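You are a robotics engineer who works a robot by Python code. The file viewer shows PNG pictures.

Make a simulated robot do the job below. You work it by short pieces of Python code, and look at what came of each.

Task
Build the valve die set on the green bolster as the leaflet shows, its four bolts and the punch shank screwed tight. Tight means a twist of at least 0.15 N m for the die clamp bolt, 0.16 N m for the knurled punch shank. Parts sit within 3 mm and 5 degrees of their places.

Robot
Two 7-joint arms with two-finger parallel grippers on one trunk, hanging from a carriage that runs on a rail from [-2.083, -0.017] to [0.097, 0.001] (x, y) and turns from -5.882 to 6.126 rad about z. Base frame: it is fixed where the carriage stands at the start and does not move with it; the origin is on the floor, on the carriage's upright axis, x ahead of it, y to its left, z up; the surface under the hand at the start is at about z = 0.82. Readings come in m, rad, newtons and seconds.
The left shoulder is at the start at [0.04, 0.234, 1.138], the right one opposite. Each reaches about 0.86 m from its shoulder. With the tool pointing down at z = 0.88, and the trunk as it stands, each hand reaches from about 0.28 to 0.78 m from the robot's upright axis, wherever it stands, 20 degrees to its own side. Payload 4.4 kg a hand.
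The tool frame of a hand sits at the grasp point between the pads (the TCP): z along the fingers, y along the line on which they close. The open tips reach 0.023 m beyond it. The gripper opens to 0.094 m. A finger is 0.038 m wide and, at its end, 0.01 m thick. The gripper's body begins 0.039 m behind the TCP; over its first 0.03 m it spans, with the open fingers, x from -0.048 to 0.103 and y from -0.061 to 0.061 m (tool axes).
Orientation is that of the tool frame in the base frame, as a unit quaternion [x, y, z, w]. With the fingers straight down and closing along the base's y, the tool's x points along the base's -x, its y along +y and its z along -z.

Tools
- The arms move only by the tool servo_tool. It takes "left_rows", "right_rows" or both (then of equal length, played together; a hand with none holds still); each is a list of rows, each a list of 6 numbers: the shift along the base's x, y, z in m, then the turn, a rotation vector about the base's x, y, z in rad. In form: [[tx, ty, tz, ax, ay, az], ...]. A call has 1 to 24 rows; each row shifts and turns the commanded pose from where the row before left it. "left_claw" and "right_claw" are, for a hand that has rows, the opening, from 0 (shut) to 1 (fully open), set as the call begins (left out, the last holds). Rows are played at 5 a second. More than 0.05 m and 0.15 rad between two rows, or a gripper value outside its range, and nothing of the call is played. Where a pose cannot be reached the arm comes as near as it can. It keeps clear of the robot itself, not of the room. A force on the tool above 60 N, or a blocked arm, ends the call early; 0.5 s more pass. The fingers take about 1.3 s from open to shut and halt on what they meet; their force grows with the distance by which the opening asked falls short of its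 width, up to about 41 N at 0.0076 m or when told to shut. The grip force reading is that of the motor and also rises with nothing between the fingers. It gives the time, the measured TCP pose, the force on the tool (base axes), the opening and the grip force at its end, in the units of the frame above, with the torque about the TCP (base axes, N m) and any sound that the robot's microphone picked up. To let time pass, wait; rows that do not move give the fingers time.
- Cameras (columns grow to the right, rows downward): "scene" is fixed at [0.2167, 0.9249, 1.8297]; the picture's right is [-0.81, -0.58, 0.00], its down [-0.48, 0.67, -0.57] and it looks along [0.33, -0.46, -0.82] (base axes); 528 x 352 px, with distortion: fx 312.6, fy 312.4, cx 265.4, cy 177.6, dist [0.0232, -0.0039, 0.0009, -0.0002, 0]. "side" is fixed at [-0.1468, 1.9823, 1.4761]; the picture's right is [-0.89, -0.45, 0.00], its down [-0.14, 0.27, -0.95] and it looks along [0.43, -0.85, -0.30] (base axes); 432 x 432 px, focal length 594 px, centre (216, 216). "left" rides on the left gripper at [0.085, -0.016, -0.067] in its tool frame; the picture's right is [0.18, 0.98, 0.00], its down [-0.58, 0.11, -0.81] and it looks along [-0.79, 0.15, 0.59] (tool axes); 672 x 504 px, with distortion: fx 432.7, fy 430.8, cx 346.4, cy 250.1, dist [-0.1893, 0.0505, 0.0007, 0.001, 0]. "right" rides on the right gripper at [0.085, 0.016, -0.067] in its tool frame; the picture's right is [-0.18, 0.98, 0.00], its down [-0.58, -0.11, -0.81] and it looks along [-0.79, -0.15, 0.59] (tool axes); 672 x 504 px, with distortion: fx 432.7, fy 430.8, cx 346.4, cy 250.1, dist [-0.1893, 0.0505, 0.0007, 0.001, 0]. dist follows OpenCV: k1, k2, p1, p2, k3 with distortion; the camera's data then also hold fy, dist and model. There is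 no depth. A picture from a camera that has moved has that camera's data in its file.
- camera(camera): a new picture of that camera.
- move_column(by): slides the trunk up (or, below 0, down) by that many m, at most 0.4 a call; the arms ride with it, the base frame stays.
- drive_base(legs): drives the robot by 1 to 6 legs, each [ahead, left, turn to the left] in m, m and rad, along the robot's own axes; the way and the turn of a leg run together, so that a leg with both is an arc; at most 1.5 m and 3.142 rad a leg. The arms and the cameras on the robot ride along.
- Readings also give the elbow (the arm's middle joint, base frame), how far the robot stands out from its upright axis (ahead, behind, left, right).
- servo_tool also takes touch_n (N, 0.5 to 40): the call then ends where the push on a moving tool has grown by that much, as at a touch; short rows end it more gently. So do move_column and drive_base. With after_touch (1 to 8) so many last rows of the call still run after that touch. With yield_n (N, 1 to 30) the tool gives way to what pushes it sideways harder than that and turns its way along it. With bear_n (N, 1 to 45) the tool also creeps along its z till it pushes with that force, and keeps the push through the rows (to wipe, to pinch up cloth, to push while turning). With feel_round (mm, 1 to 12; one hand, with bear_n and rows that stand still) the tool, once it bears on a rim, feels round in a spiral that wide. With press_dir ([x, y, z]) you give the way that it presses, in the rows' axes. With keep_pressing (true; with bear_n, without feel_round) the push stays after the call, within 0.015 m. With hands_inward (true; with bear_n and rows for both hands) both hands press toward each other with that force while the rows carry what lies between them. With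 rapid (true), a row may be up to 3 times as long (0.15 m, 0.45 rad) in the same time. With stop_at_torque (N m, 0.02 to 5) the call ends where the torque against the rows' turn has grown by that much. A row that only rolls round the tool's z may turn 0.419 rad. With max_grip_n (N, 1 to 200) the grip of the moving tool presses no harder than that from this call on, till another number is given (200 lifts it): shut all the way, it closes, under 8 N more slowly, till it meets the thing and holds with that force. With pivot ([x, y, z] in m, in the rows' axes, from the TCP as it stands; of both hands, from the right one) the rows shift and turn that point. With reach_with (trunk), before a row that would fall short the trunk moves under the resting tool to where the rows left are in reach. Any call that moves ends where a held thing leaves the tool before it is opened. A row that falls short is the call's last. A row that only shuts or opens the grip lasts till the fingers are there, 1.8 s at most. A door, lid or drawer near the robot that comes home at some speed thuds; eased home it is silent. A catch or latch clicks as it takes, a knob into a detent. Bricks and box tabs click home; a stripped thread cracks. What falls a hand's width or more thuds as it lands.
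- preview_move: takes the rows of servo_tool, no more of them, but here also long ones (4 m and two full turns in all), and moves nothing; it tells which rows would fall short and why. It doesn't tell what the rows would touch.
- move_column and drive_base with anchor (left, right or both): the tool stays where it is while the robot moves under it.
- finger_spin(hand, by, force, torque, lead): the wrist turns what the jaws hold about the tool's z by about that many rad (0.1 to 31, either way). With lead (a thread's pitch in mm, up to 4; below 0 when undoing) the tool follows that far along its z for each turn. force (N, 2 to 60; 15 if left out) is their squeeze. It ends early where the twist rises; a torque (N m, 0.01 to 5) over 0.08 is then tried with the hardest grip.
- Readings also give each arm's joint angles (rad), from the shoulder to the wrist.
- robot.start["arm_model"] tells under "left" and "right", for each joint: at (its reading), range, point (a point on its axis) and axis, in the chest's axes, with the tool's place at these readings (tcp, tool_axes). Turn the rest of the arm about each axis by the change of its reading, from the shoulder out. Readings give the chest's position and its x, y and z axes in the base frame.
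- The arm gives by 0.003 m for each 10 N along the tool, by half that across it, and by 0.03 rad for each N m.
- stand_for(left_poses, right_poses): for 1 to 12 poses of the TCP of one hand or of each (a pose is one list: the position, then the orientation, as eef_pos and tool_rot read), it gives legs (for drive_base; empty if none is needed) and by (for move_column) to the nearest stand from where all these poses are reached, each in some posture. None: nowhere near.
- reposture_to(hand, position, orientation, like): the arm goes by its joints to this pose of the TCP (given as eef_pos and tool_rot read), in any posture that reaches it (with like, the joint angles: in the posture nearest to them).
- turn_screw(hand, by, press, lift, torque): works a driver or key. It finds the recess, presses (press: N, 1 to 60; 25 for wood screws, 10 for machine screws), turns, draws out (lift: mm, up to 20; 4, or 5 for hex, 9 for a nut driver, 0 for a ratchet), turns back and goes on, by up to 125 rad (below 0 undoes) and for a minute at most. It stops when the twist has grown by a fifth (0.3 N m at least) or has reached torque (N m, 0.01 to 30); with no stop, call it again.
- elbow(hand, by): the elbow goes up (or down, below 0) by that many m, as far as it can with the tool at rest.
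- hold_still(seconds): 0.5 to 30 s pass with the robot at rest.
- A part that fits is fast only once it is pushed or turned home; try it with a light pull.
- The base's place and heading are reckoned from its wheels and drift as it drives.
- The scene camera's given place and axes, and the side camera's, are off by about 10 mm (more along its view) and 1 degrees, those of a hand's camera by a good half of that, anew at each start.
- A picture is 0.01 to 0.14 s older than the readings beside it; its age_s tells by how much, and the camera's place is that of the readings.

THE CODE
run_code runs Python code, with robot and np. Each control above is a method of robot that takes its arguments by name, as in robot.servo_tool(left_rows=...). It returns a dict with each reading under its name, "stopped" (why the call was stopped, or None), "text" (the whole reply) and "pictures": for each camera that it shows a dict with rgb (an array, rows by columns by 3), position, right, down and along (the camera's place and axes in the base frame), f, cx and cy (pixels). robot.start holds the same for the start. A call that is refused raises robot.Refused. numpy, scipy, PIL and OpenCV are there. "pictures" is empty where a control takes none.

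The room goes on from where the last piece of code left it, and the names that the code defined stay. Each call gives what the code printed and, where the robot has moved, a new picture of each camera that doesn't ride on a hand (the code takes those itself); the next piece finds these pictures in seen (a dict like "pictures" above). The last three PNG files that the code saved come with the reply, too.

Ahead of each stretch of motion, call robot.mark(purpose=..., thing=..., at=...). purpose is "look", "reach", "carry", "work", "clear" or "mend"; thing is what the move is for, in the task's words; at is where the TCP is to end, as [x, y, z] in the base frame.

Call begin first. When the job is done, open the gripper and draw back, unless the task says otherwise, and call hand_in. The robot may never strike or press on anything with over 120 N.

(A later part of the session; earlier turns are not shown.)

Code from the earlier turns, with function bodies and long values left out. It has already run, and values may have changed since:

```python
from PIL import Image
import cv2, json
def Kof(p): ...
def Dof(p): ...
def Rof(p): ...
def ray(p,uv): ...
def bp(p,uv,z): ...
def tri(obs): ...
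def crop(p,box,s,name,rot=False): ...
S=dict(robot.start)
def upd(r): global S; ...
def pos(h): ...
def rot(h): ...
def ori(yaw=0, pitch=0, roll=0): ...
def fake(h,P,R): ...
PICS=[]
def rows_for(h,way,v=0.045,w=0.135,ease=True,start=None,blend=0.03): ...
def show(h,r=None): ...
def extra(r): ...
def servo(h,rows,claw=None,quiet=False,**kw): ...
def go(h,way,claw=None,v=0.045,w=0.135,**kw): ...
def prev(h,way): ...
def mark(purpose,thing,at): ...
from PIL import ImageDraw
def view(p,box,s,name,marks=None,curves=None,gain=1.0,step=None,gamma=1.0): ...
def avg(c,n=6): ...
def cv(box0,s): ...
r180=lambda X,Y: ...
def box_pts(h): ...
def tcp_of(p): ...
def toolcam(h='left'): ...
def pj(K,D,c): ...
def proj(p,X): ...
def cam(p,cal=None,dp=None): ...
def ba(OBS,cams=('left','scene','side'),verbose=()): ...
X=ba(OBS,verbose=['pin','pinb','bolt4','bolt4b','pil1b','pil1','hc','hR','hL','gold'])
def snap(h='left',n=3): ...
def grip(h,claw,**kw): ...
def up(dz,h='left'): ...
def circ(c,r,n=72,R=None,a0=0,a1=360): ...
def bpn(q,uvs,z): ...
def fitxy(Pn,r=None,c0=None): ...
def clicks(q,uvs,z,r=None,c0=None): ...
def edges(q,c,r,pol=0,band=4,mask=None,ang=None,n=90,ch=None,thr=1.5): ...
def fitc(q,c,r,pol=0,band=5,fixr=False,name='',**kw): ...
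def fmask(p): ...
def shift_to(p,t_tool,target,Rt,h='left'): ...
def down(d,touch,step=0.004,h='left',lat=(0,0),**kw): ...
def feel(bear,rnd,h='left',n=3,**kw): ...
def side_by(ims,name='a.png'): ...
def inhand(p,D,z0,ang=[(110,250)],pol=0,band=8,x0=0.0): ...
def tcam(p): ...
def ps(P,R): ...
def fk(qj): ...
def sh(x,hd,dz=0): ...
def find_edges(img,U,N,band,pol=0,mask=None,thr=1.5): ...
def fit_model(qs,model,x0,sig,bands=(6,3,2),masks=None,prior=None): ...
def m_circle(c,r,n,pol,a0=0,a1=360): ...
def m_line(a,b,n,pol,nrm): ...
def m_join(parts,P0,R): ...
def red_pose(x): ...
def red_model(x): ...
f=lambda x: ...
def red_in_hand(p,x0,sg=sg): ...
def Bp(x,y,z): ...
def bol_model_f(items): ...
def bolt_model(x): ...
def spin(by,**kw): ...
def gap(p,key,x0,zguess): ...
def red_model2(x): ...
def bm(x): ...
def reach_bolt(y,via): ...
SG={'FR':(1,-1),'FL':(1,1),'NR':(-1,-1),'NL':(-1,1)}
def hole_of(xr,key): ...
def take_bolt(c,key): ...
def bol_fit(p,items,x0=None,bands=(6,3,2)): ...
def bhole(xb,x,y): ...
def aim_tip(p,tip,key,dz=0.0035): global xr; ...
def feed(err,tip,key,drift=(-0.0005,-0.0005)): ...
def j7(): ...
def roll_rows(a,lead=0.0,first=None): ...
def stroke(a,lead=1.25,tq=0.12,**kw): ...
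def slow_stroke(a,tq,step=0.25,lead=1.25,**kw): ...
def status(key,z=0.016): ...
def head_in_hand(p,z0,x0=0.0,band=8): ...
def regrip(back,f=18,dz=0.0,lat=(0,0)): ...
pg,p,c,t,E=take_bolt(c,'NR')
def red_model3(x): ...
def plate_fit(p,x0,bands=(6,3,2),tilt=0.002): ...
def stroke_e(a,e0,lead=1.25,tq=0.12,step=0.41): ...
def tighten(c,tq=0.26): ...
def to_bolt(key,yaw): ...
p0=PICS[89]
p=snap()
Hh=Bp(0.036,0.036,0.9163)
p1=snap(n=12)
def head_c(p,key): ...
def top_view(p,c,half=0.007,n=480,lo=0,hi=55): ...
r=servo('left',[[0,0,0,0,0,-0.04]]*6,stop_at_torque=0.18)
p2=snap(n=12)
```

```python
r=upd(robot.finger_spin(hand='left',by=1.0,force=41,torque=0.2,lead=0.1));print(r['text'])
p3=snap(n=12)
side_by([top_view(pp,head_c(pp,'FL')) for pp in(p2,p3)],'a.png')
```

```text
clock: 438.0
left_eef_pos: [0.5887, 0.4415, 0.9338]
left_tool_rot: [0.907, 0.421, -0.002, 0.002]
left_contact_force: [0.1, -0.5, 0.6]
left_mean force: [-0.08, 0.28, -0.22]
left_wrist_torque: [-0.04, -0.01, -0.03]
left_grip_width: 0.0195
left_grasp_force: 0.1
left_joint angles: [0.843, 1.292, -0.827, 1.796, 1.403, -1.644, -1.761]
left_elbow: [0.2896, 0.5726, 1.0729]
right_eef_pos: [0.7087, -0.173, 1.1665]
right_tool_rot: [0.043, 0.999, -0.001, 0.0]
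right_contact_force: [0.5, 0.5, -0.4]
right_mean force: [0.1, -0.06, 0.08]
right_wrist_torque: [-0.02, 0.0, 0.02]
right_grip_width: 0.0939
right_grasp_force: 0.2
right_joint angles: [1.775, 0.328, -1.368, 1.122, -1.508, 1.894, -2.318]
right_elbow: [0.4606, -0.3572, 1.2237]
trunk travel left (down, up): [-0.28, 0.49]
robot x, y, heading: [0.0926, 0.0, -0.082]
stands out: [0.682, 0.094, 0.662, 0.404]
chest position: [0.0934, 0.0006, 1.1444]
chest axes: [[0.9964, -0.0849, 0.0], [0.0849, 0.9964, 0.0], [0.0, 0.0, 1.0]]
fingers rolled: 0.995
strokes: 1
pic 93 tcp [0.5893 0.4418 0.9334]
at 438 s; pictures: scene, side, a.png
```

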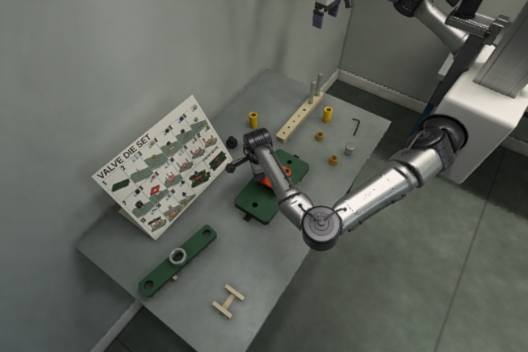

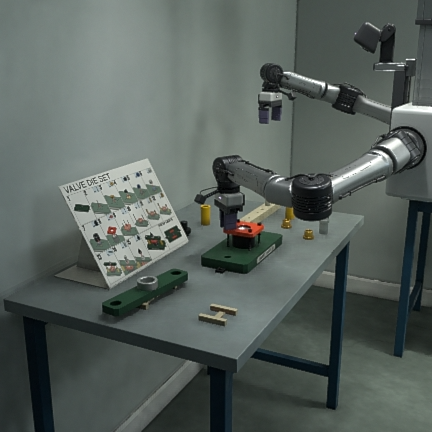

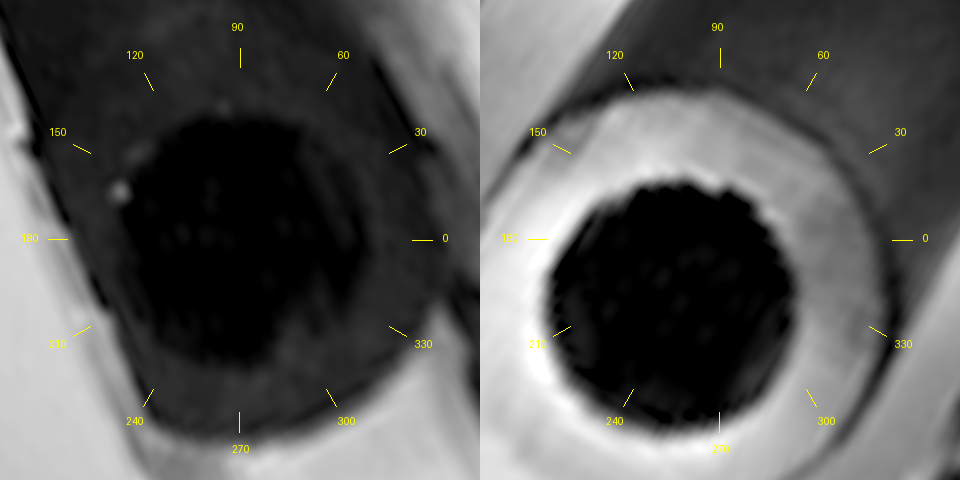

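```python
servo('left',roll_rows(-2.7))
p=snap();c,_,cu=head_in_hand(p,p['P'][2]-0.916,band=6)
pa=snap(n=10)
d=rot('left').apply([c[0],c[1],0])
servo('left',[[*d,0,0,0],[0]*6,[0]*6,[0]*6],claw=0,max_grip_n=200)
r,a=slow_stroke(0.6,0.19,step=0.05)
pb=snap(n=10)
side_by([top_view(pp,head_c(pp,'FL')) for pp in(p0,pa,pb)],'a.png')
```

```text
left t 440.0 pos [0.5893 0.4405 0.9333] yaw/-pitch/roll [24.6   0.06  0.25] F [-0.3, -0.2, -0.4] T [0.03, -0.02, -0.02] w 0.0195 g 0.1 | stop: None
pic 94 tcp [0.5896 0.4406 0.933 ]
head far [-0.0002 -0.0007  0.017 ] D 13.00 mm err 0.10 n 23
pic 95 tcp [0.5896 0.4406 0.933 ]
left t 441.3 pos [0.5893 0.4405 0.9334] yaw/-pitch/roll [24.82  0.06  0.25] F [-0.1, -1.5, 0.2] T [0.13, 0.03, 0.04] w 0.0119 g 41.1 | stop: None
left t 444.8 pos [0.5888 0.4406 0.9334] yaw/-pitch/roll [-9.4   0.13  0.22] F [-0.5, -0.4, 1.9] T [-0.03, 0.01, 0.12] w 0.0114 g 40.8 | stop: None
   turned 0.595 j7 0.347
pic 96 tcp [0.589  0.4406 0.9329]
at 445 s; pictures: scene, side, a.png
```

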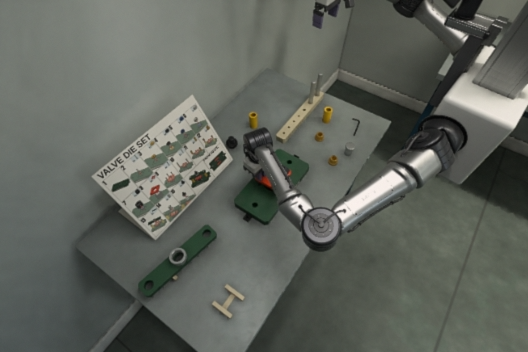

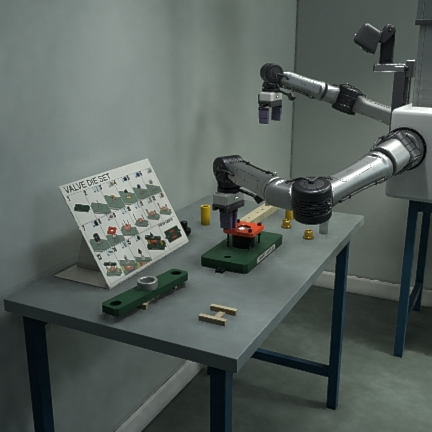

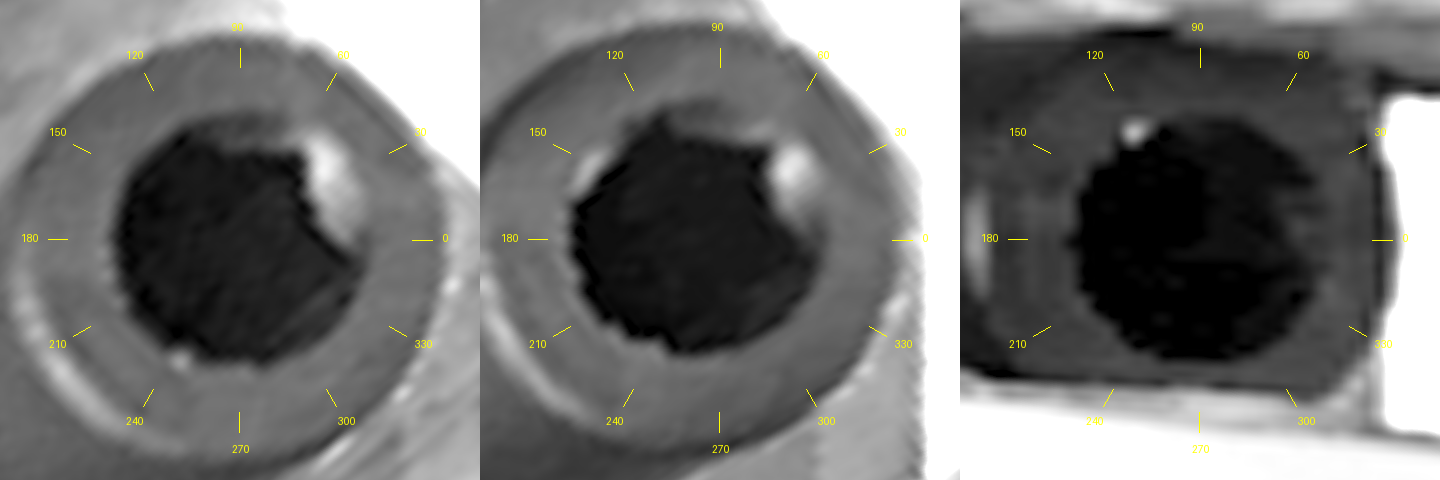

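```python
servo('left',[[0]*6],claw=0.3)
pc=snap(n=12)
side_by([top_view(pp,head_c(pp,'FL')) for pp in(pa,pb,pc)],'a.png')
view(pc,(0,0,672,280),2.3,'b.png',gain=1.5)
```

```text
left t 445.5 pos [0.5911 0.442  0.9329] yaw/-pitch/roll [-9.52  0.13  0.22] F [0.1, -0.4, -0.3] T [-0.02, 0.01, 0.03] w 0.0284 g 0.0 | stop: None
pic 97 tcp [0.5908 0.4421 0.9333]
at 446 s; pictures: scene, side, a.png, b.png
```

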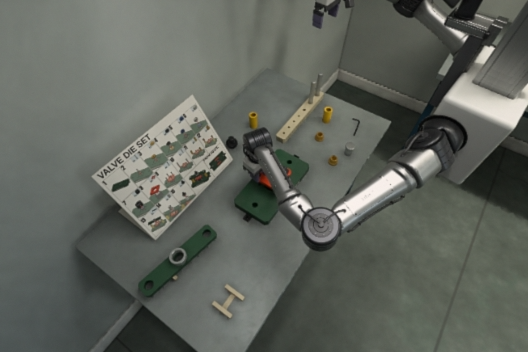

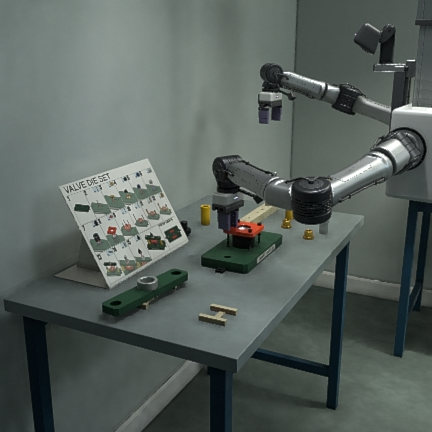

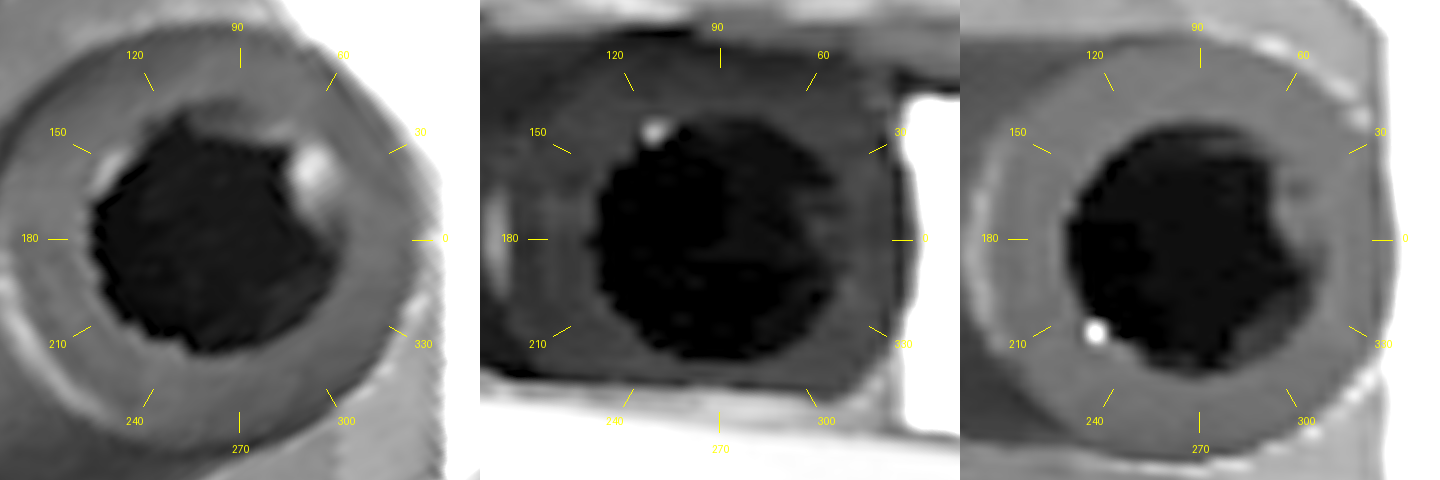

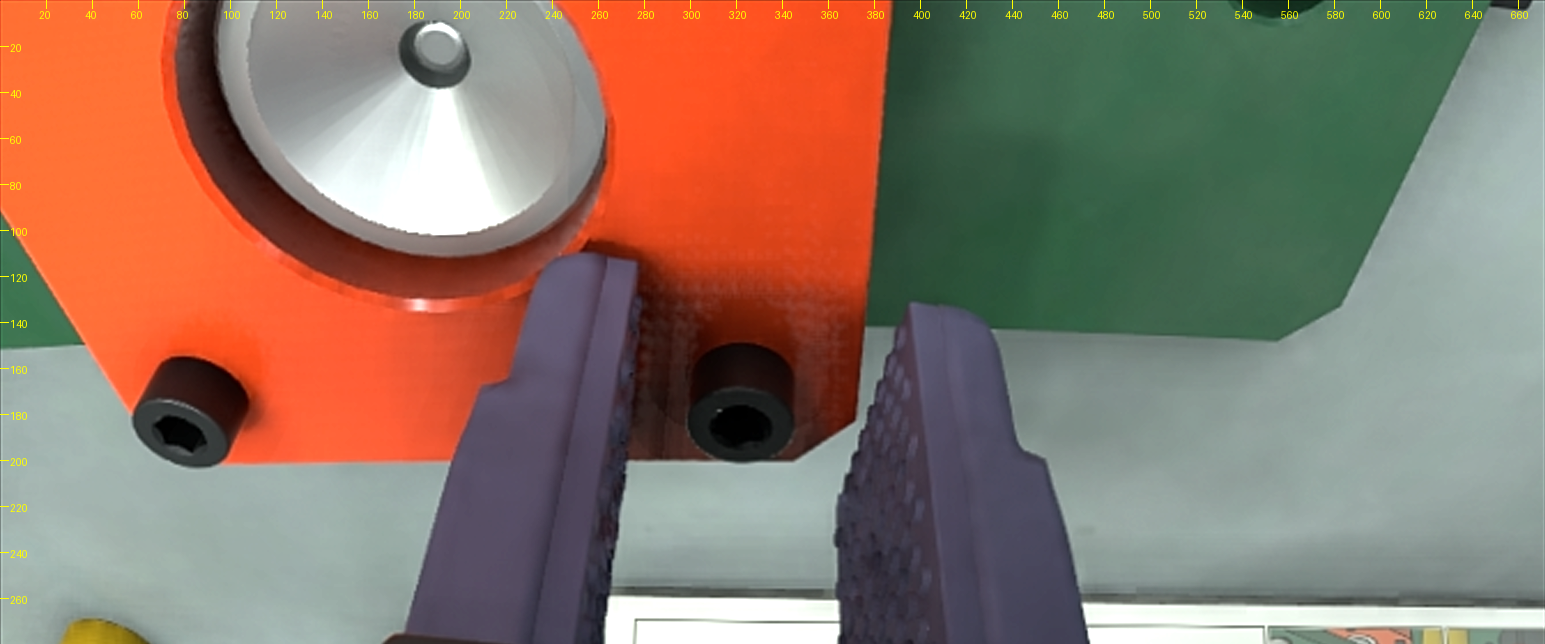

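```python
c,_,cu=head_in_hand(pc,pc['P'][2]-0.916,band=6)
d=rot('left').apply([c[0],c[1],c[2]-0.0191])
rows=roll_rows(-0.8);rows[0][:3]=d.tolist()
servo('left',rows)
pa=snap(n=10);c,_,cu=head_in_hand(pa,pa['P'][2]-0.916,band=6)
servo('left',[[0]*6],claw=0,max_grip_n=200)
pg=snap();head_in_hand(pg,0.016,band=10)
r,a=slow_stroke(0.6,0.24,step=0.06,lead=0)
pb=snap(n=10)
side_by([view(pp,(280,130,380,220),5,None,gain=2.5) for pp in(PICS[88],PICS[96],pb)],'a.png')
```

```text
head far [ 0.0003 -0.0008  0.0173] D 13.00 mm err 0.09 n 22
Traceback (most recent call last):
  File "code105", line 5, in <module>
    servo('left',rows)
    ~~~~~^^^^^^^^^^^^^
  File "code4", line 37, in servo
    r=upd(robot.servo_tool(**a,**kw)); extra(r)
          ~~~~~~~~~~~~~~~~^^^^^^^^^^
Refused: row 1 steps farther than a row can; nothing moved
at 446 s; pictures: scene, side
```

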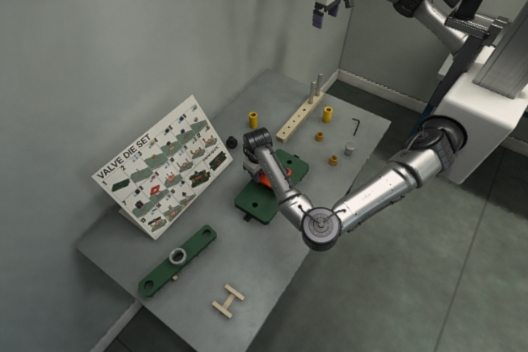

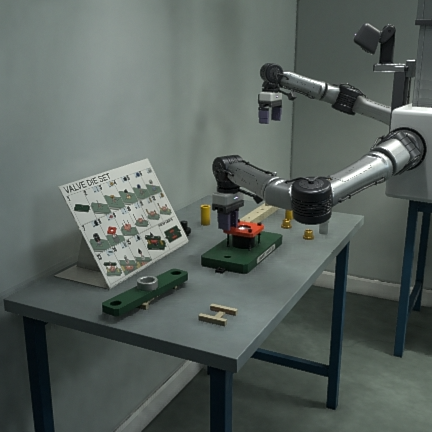

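```python
rows=roll_rows(-0.8)
for rw in rows: rw[:3]=(d/len(rows)).tolist()
servo('left',rows)
pa=snap(n=10);c,_,cu=head_in_hand(pa,pa['P'][2]-0.916,band=6)
servo('left',[[0]*6],claw=0,max_grip_n=200)
pg=snap();head_in_hand(pg,0.016,band=10)
r,a=slow_stroke(0.6,0.24,step=0.06,lead=0)
pb=snap(n=10)
side_by([view(pp,(280,130,380,220),5,None,gain=2.5) for pp in(PICS[88],PICS[96],pb)],'a.png')
```

```text
left t 446.5 pos [0.5889 0.4395 0.9343] yaw/-pitch/roll [36.36  0.07  0.14] F [0.5, 0.0, -0.4] T [0.03, 0.0, 0.0] w 0.0284 g 0.0 | stop: None
pic 98 tcp [0.5892 0.4401 0.9344]
head far [-0.0008  0.0004  0.0184] D 13.00 mm err 0.09 n 23
left t 447.2 pos [0.5887 0.4398 0.9342] yaw/-pitch/roll [36.62  0.04  0.25] F [-0.3, 1.0, 0.1] T [0.03, 0.01, 0.04] w 0.0109 g 41.3 | stop: None
pic 99 tcp [0.5891 0.4404 0.9343]
head far [0.0018 0.     0.016 ] D 13.00 mm err 0.08 n 23
   > stopped in row 3 (left hand): the torque grew by the amount asked; the commanded pose is now the measured one
left t 448.1 pos [0.5888 0.4398 0.9342] yaw/-pitch/roll [33.61  0.01  0.36] F [0.0, 0.4, 1.1] T [-0.02, 0.0, 0.02] w 0.0112 g 41.4 | stop: stopped in row 3 (left hand): the torque grew by the amount asked; the commanded pose is now the measured one
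   turned 0.050999999999999934 j7 1.094
pic 100 tcp [0.5894 0.4406 0.9344]
at 448 s; pictures: scene, side, a.png
```

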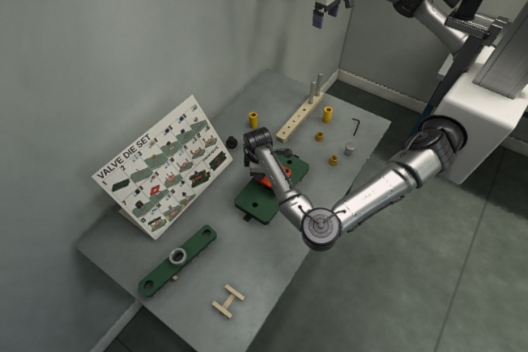

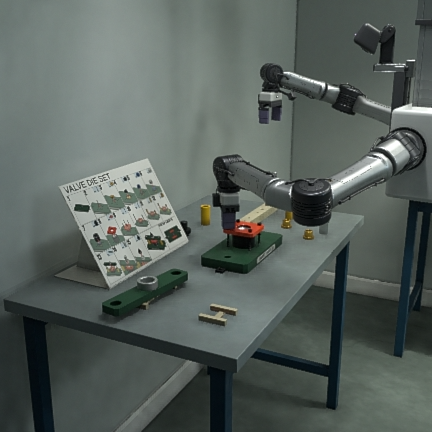

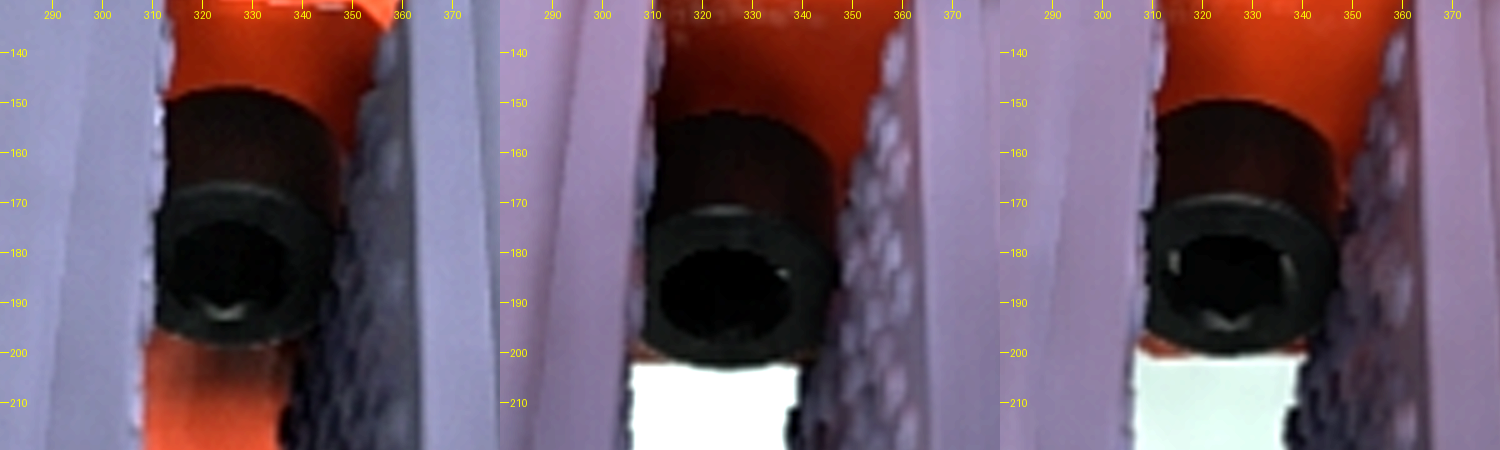

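```python
r,a=slow_stroke(0.4,0.30,step=0.04,lead=0)
def to_bolt(key,yaw):
    H=Bp(0.036*SG[key][0],0.036*SG[key][1],0.9346);Rt=ori(yaw)
    mark('reach','die clamp bolt',H)
    servo('left',[[0]*6],claw=0.26,quiet=True)
    P0=pos('left')
    go('left',[(P0+[0,0,0.014],None),(H+[0,0,0.014],Rt),(H,Rt)],v=0.018)
    p=snap(n=8);c,_,cu=head_in_hand(p,p['P'][2]-0.916,band=10)
    return p,c,cu
```

```text
left t 450.8 pos [0.5896 0.4413 0.9343] yaw/-pitch/roll [11.02  0.09  0.24] F [-0.6, 0.7, 0.3] T [0.09, 0.03, 0.1] w 0.012 g 41.0 | stop: None
   turned 0.3890000000000001 j7 0.705
at 451 s; pictures: scene, side
```

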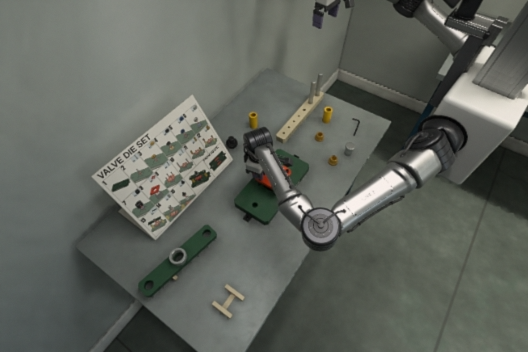

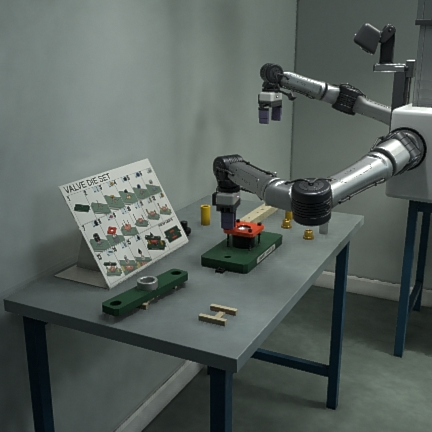

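```python
def tighten(c,tq=0.22,amax=1.44):
    d=rot('left').apply([c[0],c[1],c[2]-0.0184])
    mark('work','die clamp bolt',pos('left')+d)
    if abs(d[2])>0.0012:
        servo('left',[[*d,0,0,0]],quiet=True);servo('left',[[0]*6],claw=0,max_grip_n=200)
    else: servo('left',[[*d,0,0,0],[0]*6,[0]*6,[0]*6],claw=0,max_grip_n=200)
    assert abs(S['left_contact_force'][2])<4
    return slow_stroke(amax,tq,step=0.08,lead=0)
p,c,cu=to_bolt('FR',25);pFR0=p
r,a=tighten(c,amax=1.9)
p=snap(n=8)
side_by([top_view(pp,head_c(pp,'FR')) for pp in(pFR0,p)],'a.png')
```

```text
left t 453.7 pos [0.5916 0.3696 0.9334] yaw/-pitch/roll [24.96  0.19 -0.31] F [0.4, -0.2, 0.6] T [-0.01, 0.05, 0.03] w 0.0249 g 0.0 | stop: None
pic 101 tcp [0.5913 0.3694 0.9336]
head far [ 0.     -0.0011  0.0176] D 13.00 mm err 0.14 n 23
left t 454.5 pos [0.5899 0.3694 0.9347] yaw/-pitch/roll [24.96  0.16 -0.2 ] F [-1.5, 0.9, -0.7] T [-0.02, -0.03, 0.01] w 0.0119 g 40.9 | stop: None
   > stopped in row 23 (left hand): the torque grew by the amount asked; the commanded pose is now the measured one
left t 459.9 pos [0.5902 0.3691 0.9345] yaw/-pitch/roll [-73.33   0.07   0.09] F [-0.1, 1.1, -0.1] T [0.0, 0.03, -0.06] w 0.0108 g 41.1 | stop: stopped in row 23 (left hand): the torque grew by the amount asked; the commanded pose is now the measured one
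   turned 1.705 j7 -0.581
pic 102 tcp [0.5905 0.3689 0.9346]
at 460 s; pictures: scene, side, a.png
```

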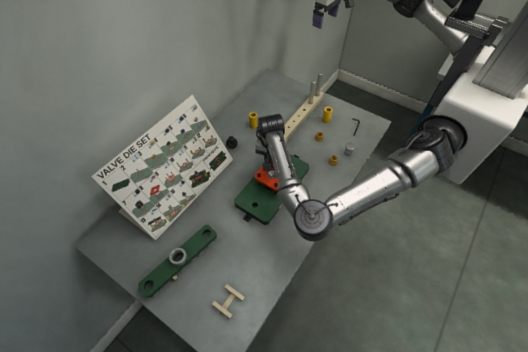

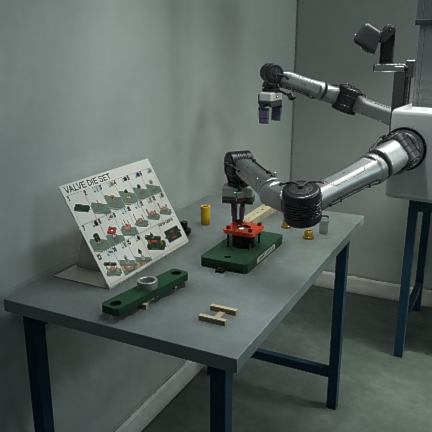

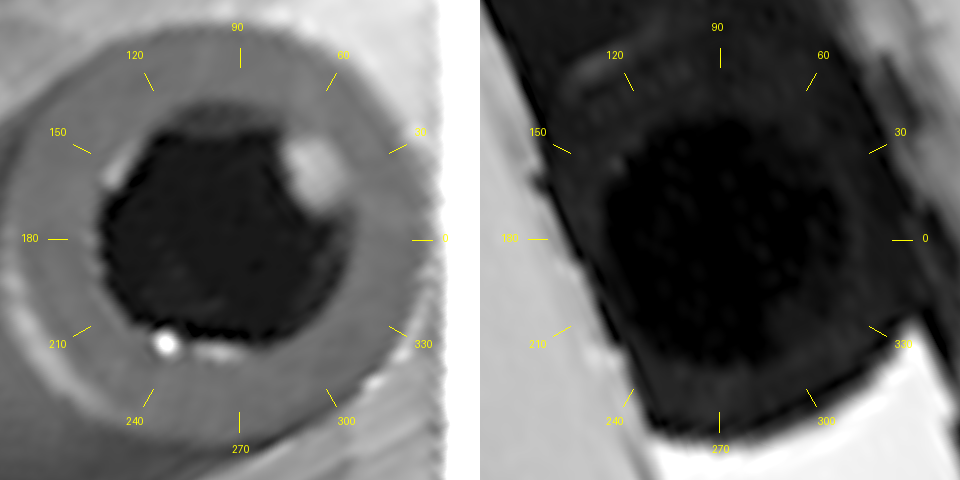

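```python
r,a=slow_stroke(0.3,0.30,step=0.05,lead=0)
p,c,cu=to_bolt('NL',10);pNL0=p
r,a=tighten(c,amax=1.9)
p=snap(n=8)
side_by([top_view(pp,head_c(pp,'NL')) for pp in(pNL0,p)],'a.png')
```

```text
> stopped in row 4 (left hand): the torque grew by the amount asked; the commanded pose is now the measured one
left t 461.3 pos [0.5901 0.3692 0.9345] yaw/-pitch/roll [-80.02   0.     0.  ] F [-0.5, -0.3, -0.3] T [0.0, 0.05, 0.03] w 0.0108 g 40.8 | stop: stopped in row 4 (left hand): the torque grew by the amount asked; the commanded pose is now the measured one
   turned 0.11699999999999999 j7 -0.698
left t 465.6 pos [0.5163 0.4399 0.9351] yaw/-pitch/roll [9.98 0.   0.  ] F [0.1, 0.3, -0.1] T [0.02, 0.0, 0.01] w 0.0245 g 0.0 | stop: None
pic 103 tcp [0.517  0.4406 0.9355]
head far [-0.0001 -0.0008  0.0195] D 13.00 mm err 0.01 n 23
left t 466.5 pos [0.5171 0.4398 0.935 ] yaw/-pitch/roll [9.98 0.   0.  ] F [0.7, -1.0, -0.3] T [0.02, 0.01, -0.05] w 0.0119 g 40.5 | stop: None
   > stopped in row 8 (left hand): the torque grew by the amount asked; the commanded pose is now the measured one
left t 468.4 pos [0.5176 0.4396 0.935 ] yaw/-pitch/roll [-17.14  -0.1    0.13] F [0.4, 0.6, 0.2] T [-0.04, 0.04, -0.13] w 0.0105 g 41.2 | stop: stopped in row 8 (left hand): the torque grew by the amount asked; the commanded pose is now the measured one
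   turned 0.47100000000000003 j7 0.3
pic 104 tcp [0.5183 0.44   0.9345]
at 468 s; pictures: scene, side, a.png
```

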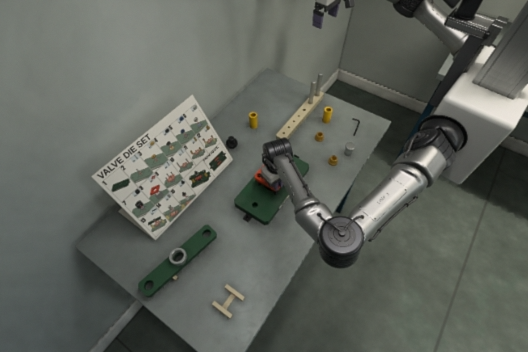

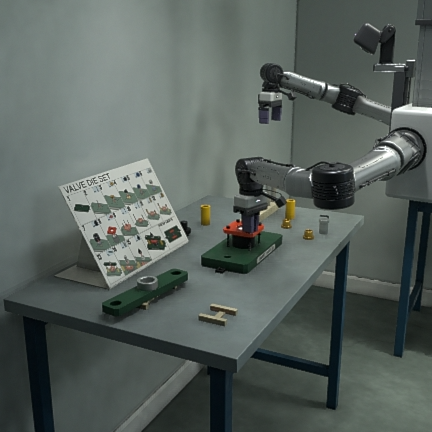

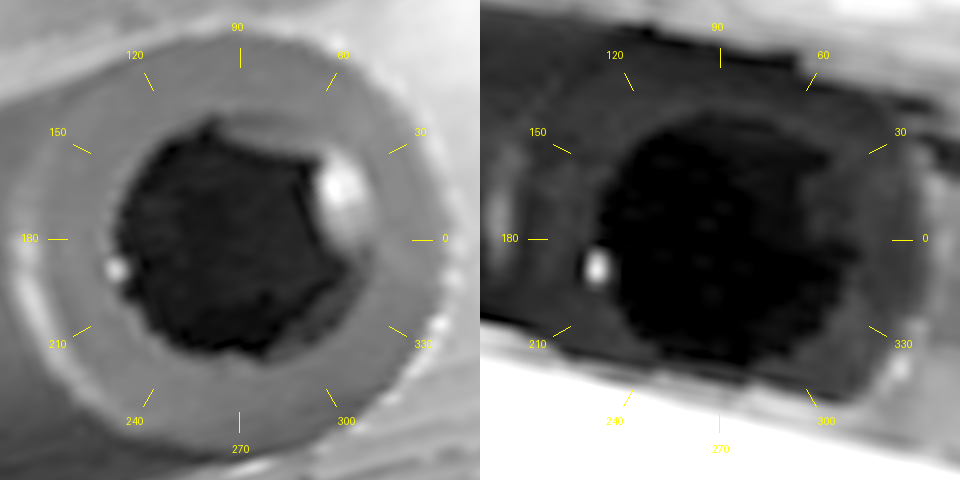

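```python
def draw_up(target=0.27,amax=0.35):
    t0=S['left_wrist_torque'][2]
    return slow_stroke(amax,target-min(t0,0),step=0.04,lead=0)
r,a=draw_up()
p=snap(n=8)
side_by([top_view(pp,head_c(pp,'NL')) for pp in(pNL0,p)],'a.png')
```

```text
left t 471.4 pos [0.5175 0.4395 0.935 ] yaw/-pitch/roll [-36.11  -0.25  -0.04] F [-0.6, -1.2, -0.4] T [-0.04, 0.05, 0.28] w 0.0115 g 40.6 | stop: None
   turned 0.33299999999999996 j7 -0.033
pic 105 tcp [0.518  0.4397 0.9348]
at 471 s; pictures: scene, side, a.png
```

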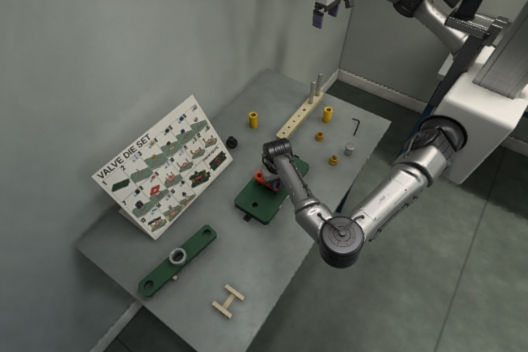

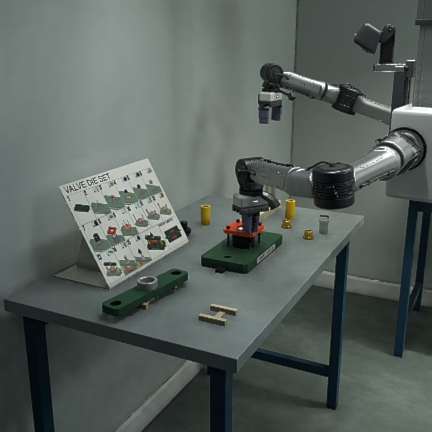

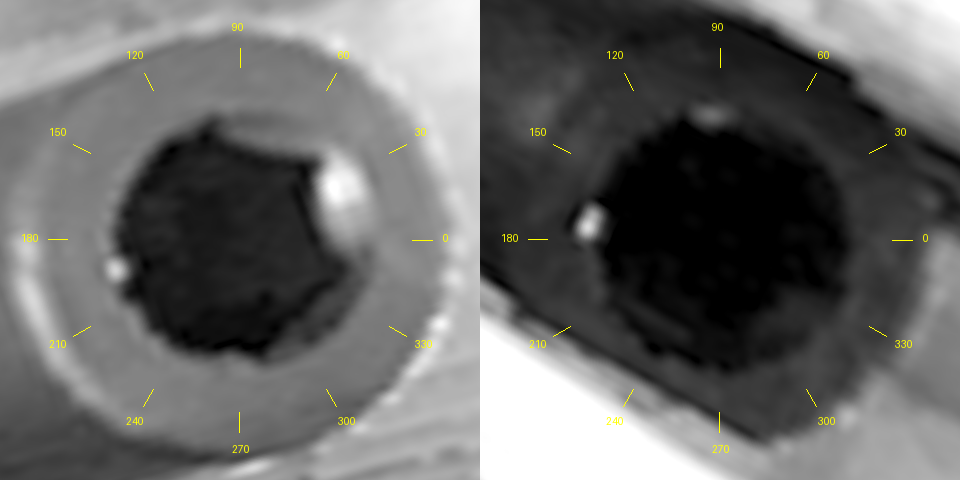

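```python
import inspect
show('left');show('right'); print(S['left_joint angles'],S['right_joint angles'],S['trunk travel left (down, up)'],S['chest position'])
print(X); print(SG)
```

```text
left t 471.4 pos [0.5175 0.4395 0.935 ] yaw/-pitch/roll [-36.11  -0.25  -0.04] F [-0.6, -1.2, -0.4] T [-0.04, 0.05, 0.28] w 0.0115 g 40.6 | stop: None
right t 471.4 pos [ 0.7087 -0.173   1.1665] yaw/-pitch/roll [-4.93 -0.   -0.11] F [-0.3, -0.1, -0.1] T [-0.01, -0.01, 0.02] w 0.0939 g 0.0 | stop: None
[0.637, 1.503, -0.728, 2.039, 1.482, -1.51, -0.033] [1.78, 0.325, -1.367, 1.117, -1.506, 1.899, -2.32] [-0.277, 0.493] [0.0942, -0.0, 1.1412]
{'hc': array([0.5537, 0.4034, 0.8462]), 'hR': array([0.5551, 0.2896, 0.8517]), 'hL': array([0.5528, 0.5181, 0.8516]), 'bNR': array([0.5183, 0.3678, 0.8517]), 'bNL': array([0.5178, 0.439 , 0.8517]), 'bFR': array([0.5907, 0.3682, 0.8517]), 'bFL': array([0.5898, 0.4399, 0.8517]), 'bolt1': array([0.6569, 0.1751, 0.8978]), 'bolt1b': array([0.6567, 0.1754, 0.8499]), 'bolt2': array([0.6572, 0.1349, 0.8983]), 'bolt3': array([0.6571, 0.096 , 0.8993]), 'bolt4': array([0.6566, 0.0579, 0.9007]), 'pinb': array([0.6568, 0.0118, 0.8499]), 'pin': array([0.6573, 0.0111, 0.8878]), 'pil1': array([ 0.6555, -0.0374,  0.9655]), 'pil2': array([ 0.656 , -0.0971,  0.9676]), 'spr1': array([0.7967, 0.1958, 0.89  ]), 'spr2': array([ 0.5549, -0.0089,  0.8921]), 'bush1': array([0.5308, 0.0949, 0.8475]), 'bush2': array([0.4231, 0.1698, 0.85  ]), 'punch': array([0.3948, 0.0974, 0.8712]), 'gold': array([0.3987, 0.4148, 0.8296]), 'die': array([0.4539, 0.2619, 0.8415]), 'ring': array([0.5279, 0.6362, 0.8734]), 'shank': array([0.8068, 0.3344, 0.8698]), 'keyend': array([ 0.4628, -0.0821,  0.8269]), 'tabR': array([ 0.3196, -0.1721,  0.82  ]), 'tabF': array([ 0.971 , -0.1558,  0.8245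]), 'LBR': array([0.7567, 0.3924, 0.8276]), 'LBL': array([0.7596, 0.8118, 0.8258]), 'LTR': array([0.9061, 0.3905, 1.0867]), 'LTL': array([0.9116, 0.8088, 1.0861]), 'fa': array([0.7791, 0.4517, 0.8649]), 'g1': array([0.8024, 0.6009, 0.9085]), 'g2': array([0.8041, 0.5017, 0.9057]), 'g3': array([0.8015, 0.5347, 0.9101]), 'g4': array([0.8463, 0.6014, 0.9843]), 'g5': array([0.8052, 0.3997, 0.9054]), 'gold3': array([0.8677, 0.6348, 1.0227]), 'tpR': array([0.6206, 0.6997, 0.8555]), 'tpL': array([0.6517, 0.9305, 0.8566]), 'tpC': array([0.6346, 0.816 , 0.8757]), 'blue': array([0.5352, 0.7787, 0.8374]), 'red': array([0.47  , 0.8152, 0.8476]), 'redh1': array([0.472 , 0.7644, 0.8491]), 'redh2': array([0.4198, 0.8112, 0.8575]), 'redh3': array([0.4665, 0.8656, 0.8483]), 'tabL': array([0.9664, 0.9827, 0.8189]), 'bolt4b': array([0.6566, 0.0568, 0.8499]), 'pil1b': array([ 0.6571, -0.0433,  0.8499])}
{'FR': (1, -1), 'FL': (1, 1), 'NR': (-1, -1), 'NL': (-1, 1)}
at 471 s; pictures: none, as the robot has not moved
```

```python
p,c,cu=to_bolt('NR',10)
print(c);show('left')
view(p,(200,150,500,400),3,'a.png',curves=cu,gamma=0.6)
```

```text
left t 474.5 pos [0.5179 0.3705 0.9329] yaw/-pitch/roll [9.98 0.23 0.02] F [-0.3, 0.2, -0.5] T [0.01, -0.02, 0.03] w 0.0245 g 0.0 | stop: None
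pic 106 tcp [0.5182 0.3703 0.9325]
head far [ 0.0005 -0.0019  0.0165] D 13.00 mm err 0.08 n 23
[ 0.0005 -0.0019  0.0165]
left t 474.5 pos [0.5179 0.3705 0.9329] yaw/-pitch/roll [9.98 0.23 0.02] F [-0.3, 0.2, -0.5] T [0.01, -0.02, 0.03] w 0.0245 g 0.0 | stop: None
at 474 s; pictures: scene, side, a.png
```

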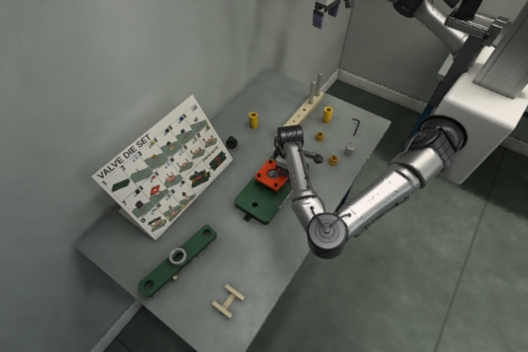

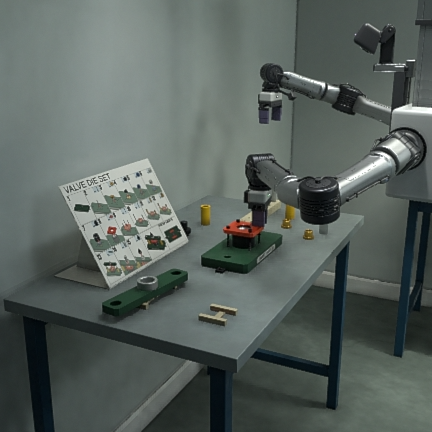

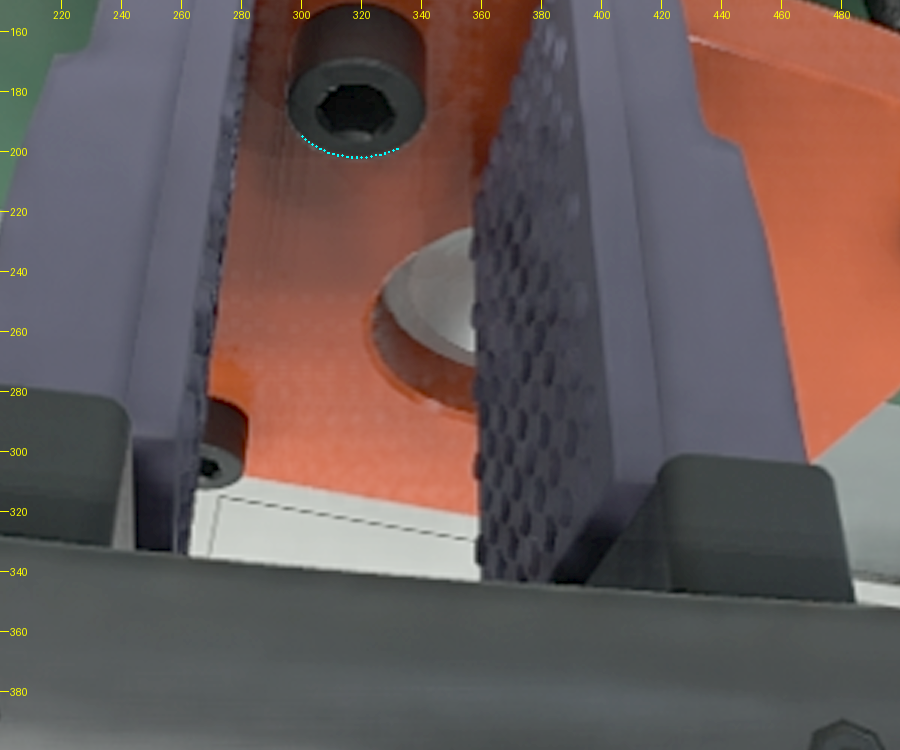

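```python
r,a=tighten(c,tq=0.22,amax=1.9)
```

```text
left t 476.0 pos [0.518  0.3687 0.9351] yaw/-pitch/roll [9.98 0.23 0.02] F [-0.6, 0.2, 0.5] T [0.01, 0.01, 0.01] w 0.012 g 41.0 | stop: None
   > stopped in row 8 (left hand): the torque grew by the amount asked; the commanded pose is now the measured one
left t 478.0 pos [0.5201 0.3683 0.9352] yaw/-pitch/roll [-19.7    0.15   0.21] F [0.0, -0.3, -0.2] T [0.03, 0.02, -0.13] w 0.0108 g 41.0 | stop: stopped in row 8 (left hand): the torque grew by the amount asked; the commanded pose is now the measured one
   turned 0.5149999999999999 j7 0.464
at 478 s; pictures: scene, side
```

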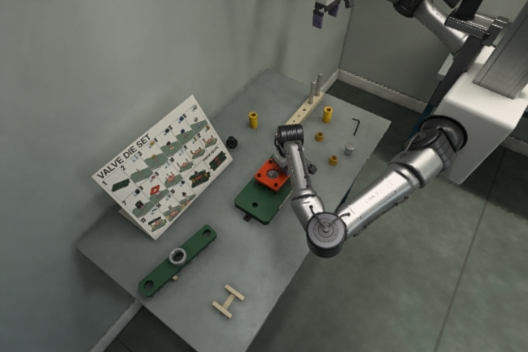

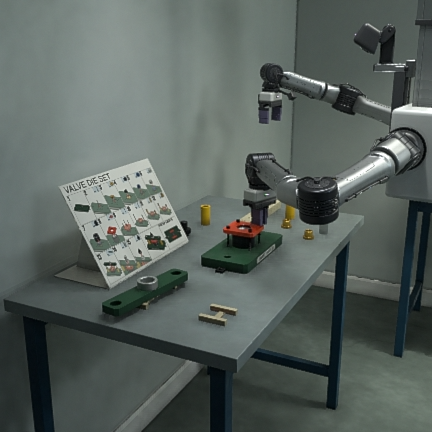

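```python
r,a=draw_up()
```

```text
left t 480.9 pos [0.5209 0.3675 0.9348] yaw/-pitch/roll [-38.79   0.04   0.11] F [0.2, -0.9, 0.6] T [-0.03, 0.03, 0.28] w 0.0113 g 41.1 | stop: None
   turned 0.333 j7 0.131
at 481 s; pictures: scene, side
```

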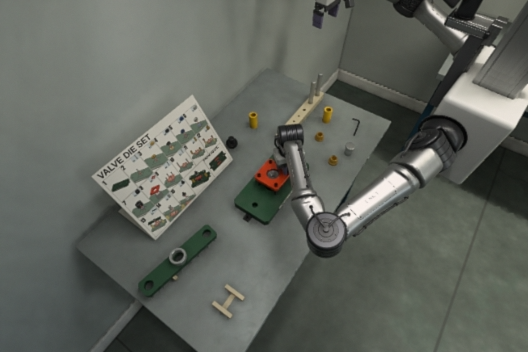

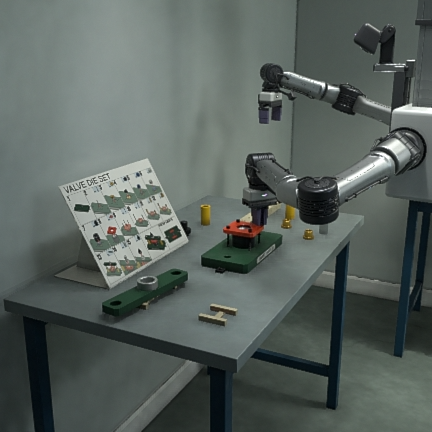

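```python
p2=snap(n=8)
H=Bp(-0.036,-0.036,0.916)
c1=PICS[106]['P']+PICS[106]['R'].apply(c)
c2,_,_=head_in_hand(p2,p2['P'][2]-0.916,band=6)
c2w=p2['P']+p2['R'].apply(c2);print(c1,c2w)
a=top_view(PICS[106],c1,half=0.009);b=top_view(p2,c2w,half=0.009)
im=Image.new('RGB',(960,480));im.paste(a,(0,0));im.paste(b,(480,0));im.save('a.png')
```

```text
pic 107 tcp [0.5204 0.3669 0.9351]
head far [0.0017 0.0001 0.0191] D 13.00 mm err 0.06 n 23
[0.5179 0.3683 0.916 ] [0.5191 0.3681 0.916 ]
at 481 s; pictures: a.png
```

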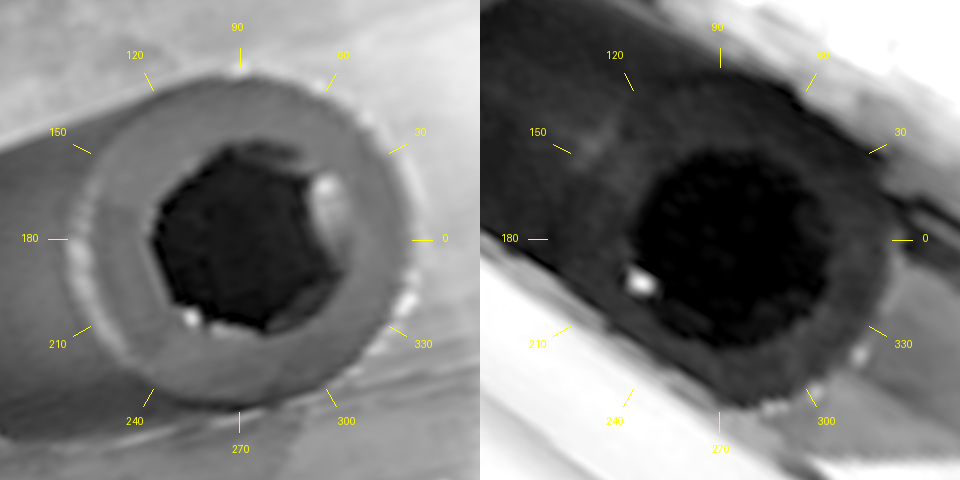

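```python
sc=avg('scene');q=cam(sc)
for uv in [(340,78),(380,95),(430,115)]: print(uv,bp(q,uv,0.0) if True else '')
view(sc,(280,0,528,170),4,'a.png',gamma=0.7)
prev('right',[((0.56,-0.36,1.17),ori(-15))])
prev('left',[(pos('left')+[0,0,0.06],None),((0.657,-0.0433,1.0),ori(-10))])
```

```text
(340, 78) [ 0.9814 -1.2849  0.    ]
(380, 95) [ 0.6034 -1.2827  0.    ]
(430, 115) [ 0.1821 -1.2921  0.    ]
every row is in reach
every row is in reach
at 481 s; pictures: scene, side, a.png
```

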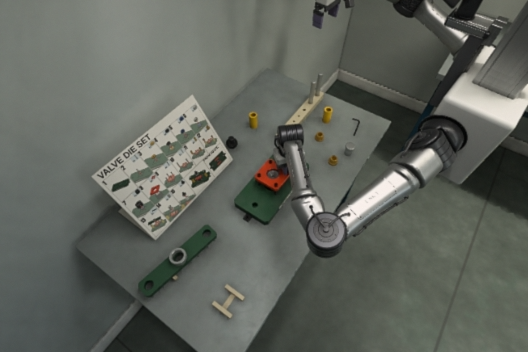

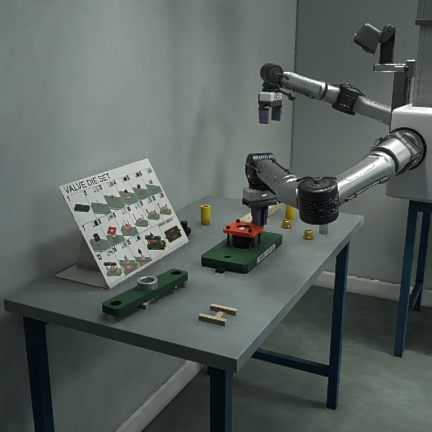

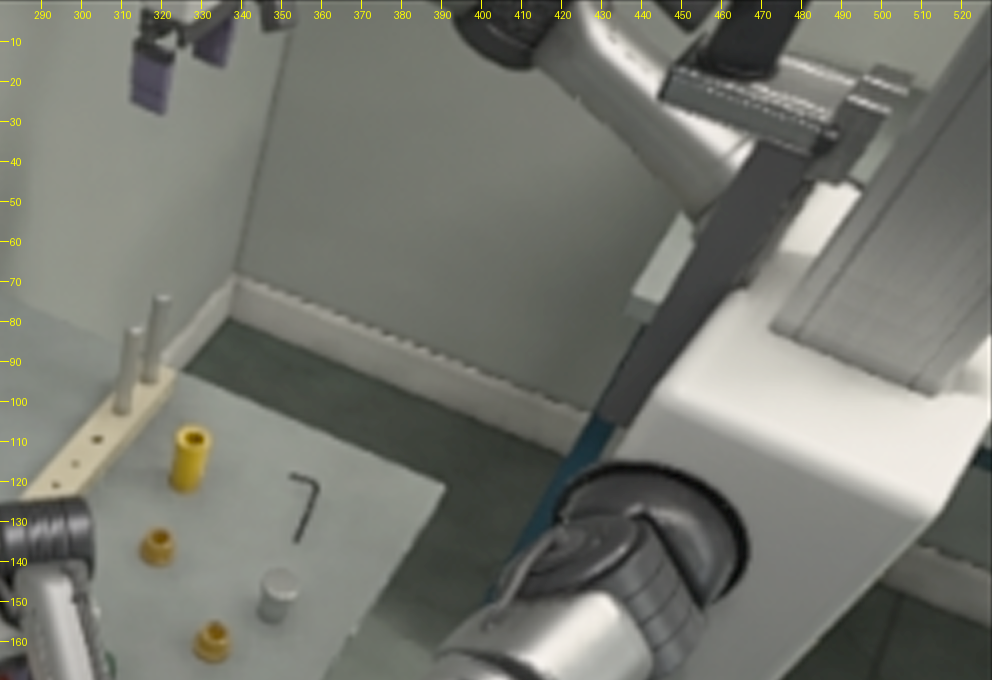

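```python
mark('clear','die clamp bolt',pos('left'))
grip('left',0.42)
p2=snap(n=8)
c2,_,_=head_in_hand(p2,p2['P'][2]-0.916,band=6)
c2w=p2['P']+p2['R'].apply(c2);print(c1,c2w)
a=top_view(PICS[106],c1,half=0.009,hi=70);b=top_view(p2,c2w,half=0.009,hi=70)
im=Image.new('RGB',(960,480));im.paste(a,(0,0));im.paste(b,(480,0));im.save('a.png')
```

```text
left t 481.8 pos [0.5209 0.3675 0.9347] yaw/-pitch/roll [-39.37  -0.04  -0.11] F [-0.1, -0.1, -1.1] T [0.04, 0.02, 0.0] w 0.0395 g 0.0 | stop: None
pic 108 tcp [0.5208 0.3675 0.935 ]
head far [0.0017 0.     0.019 ] D 13.00 mm err 0.01 n 23
[0.5179 0.3683 0.916 ] [0.5195 0.3686 0.916 ]
at 482 s; pictures: scene, side, a.png
```

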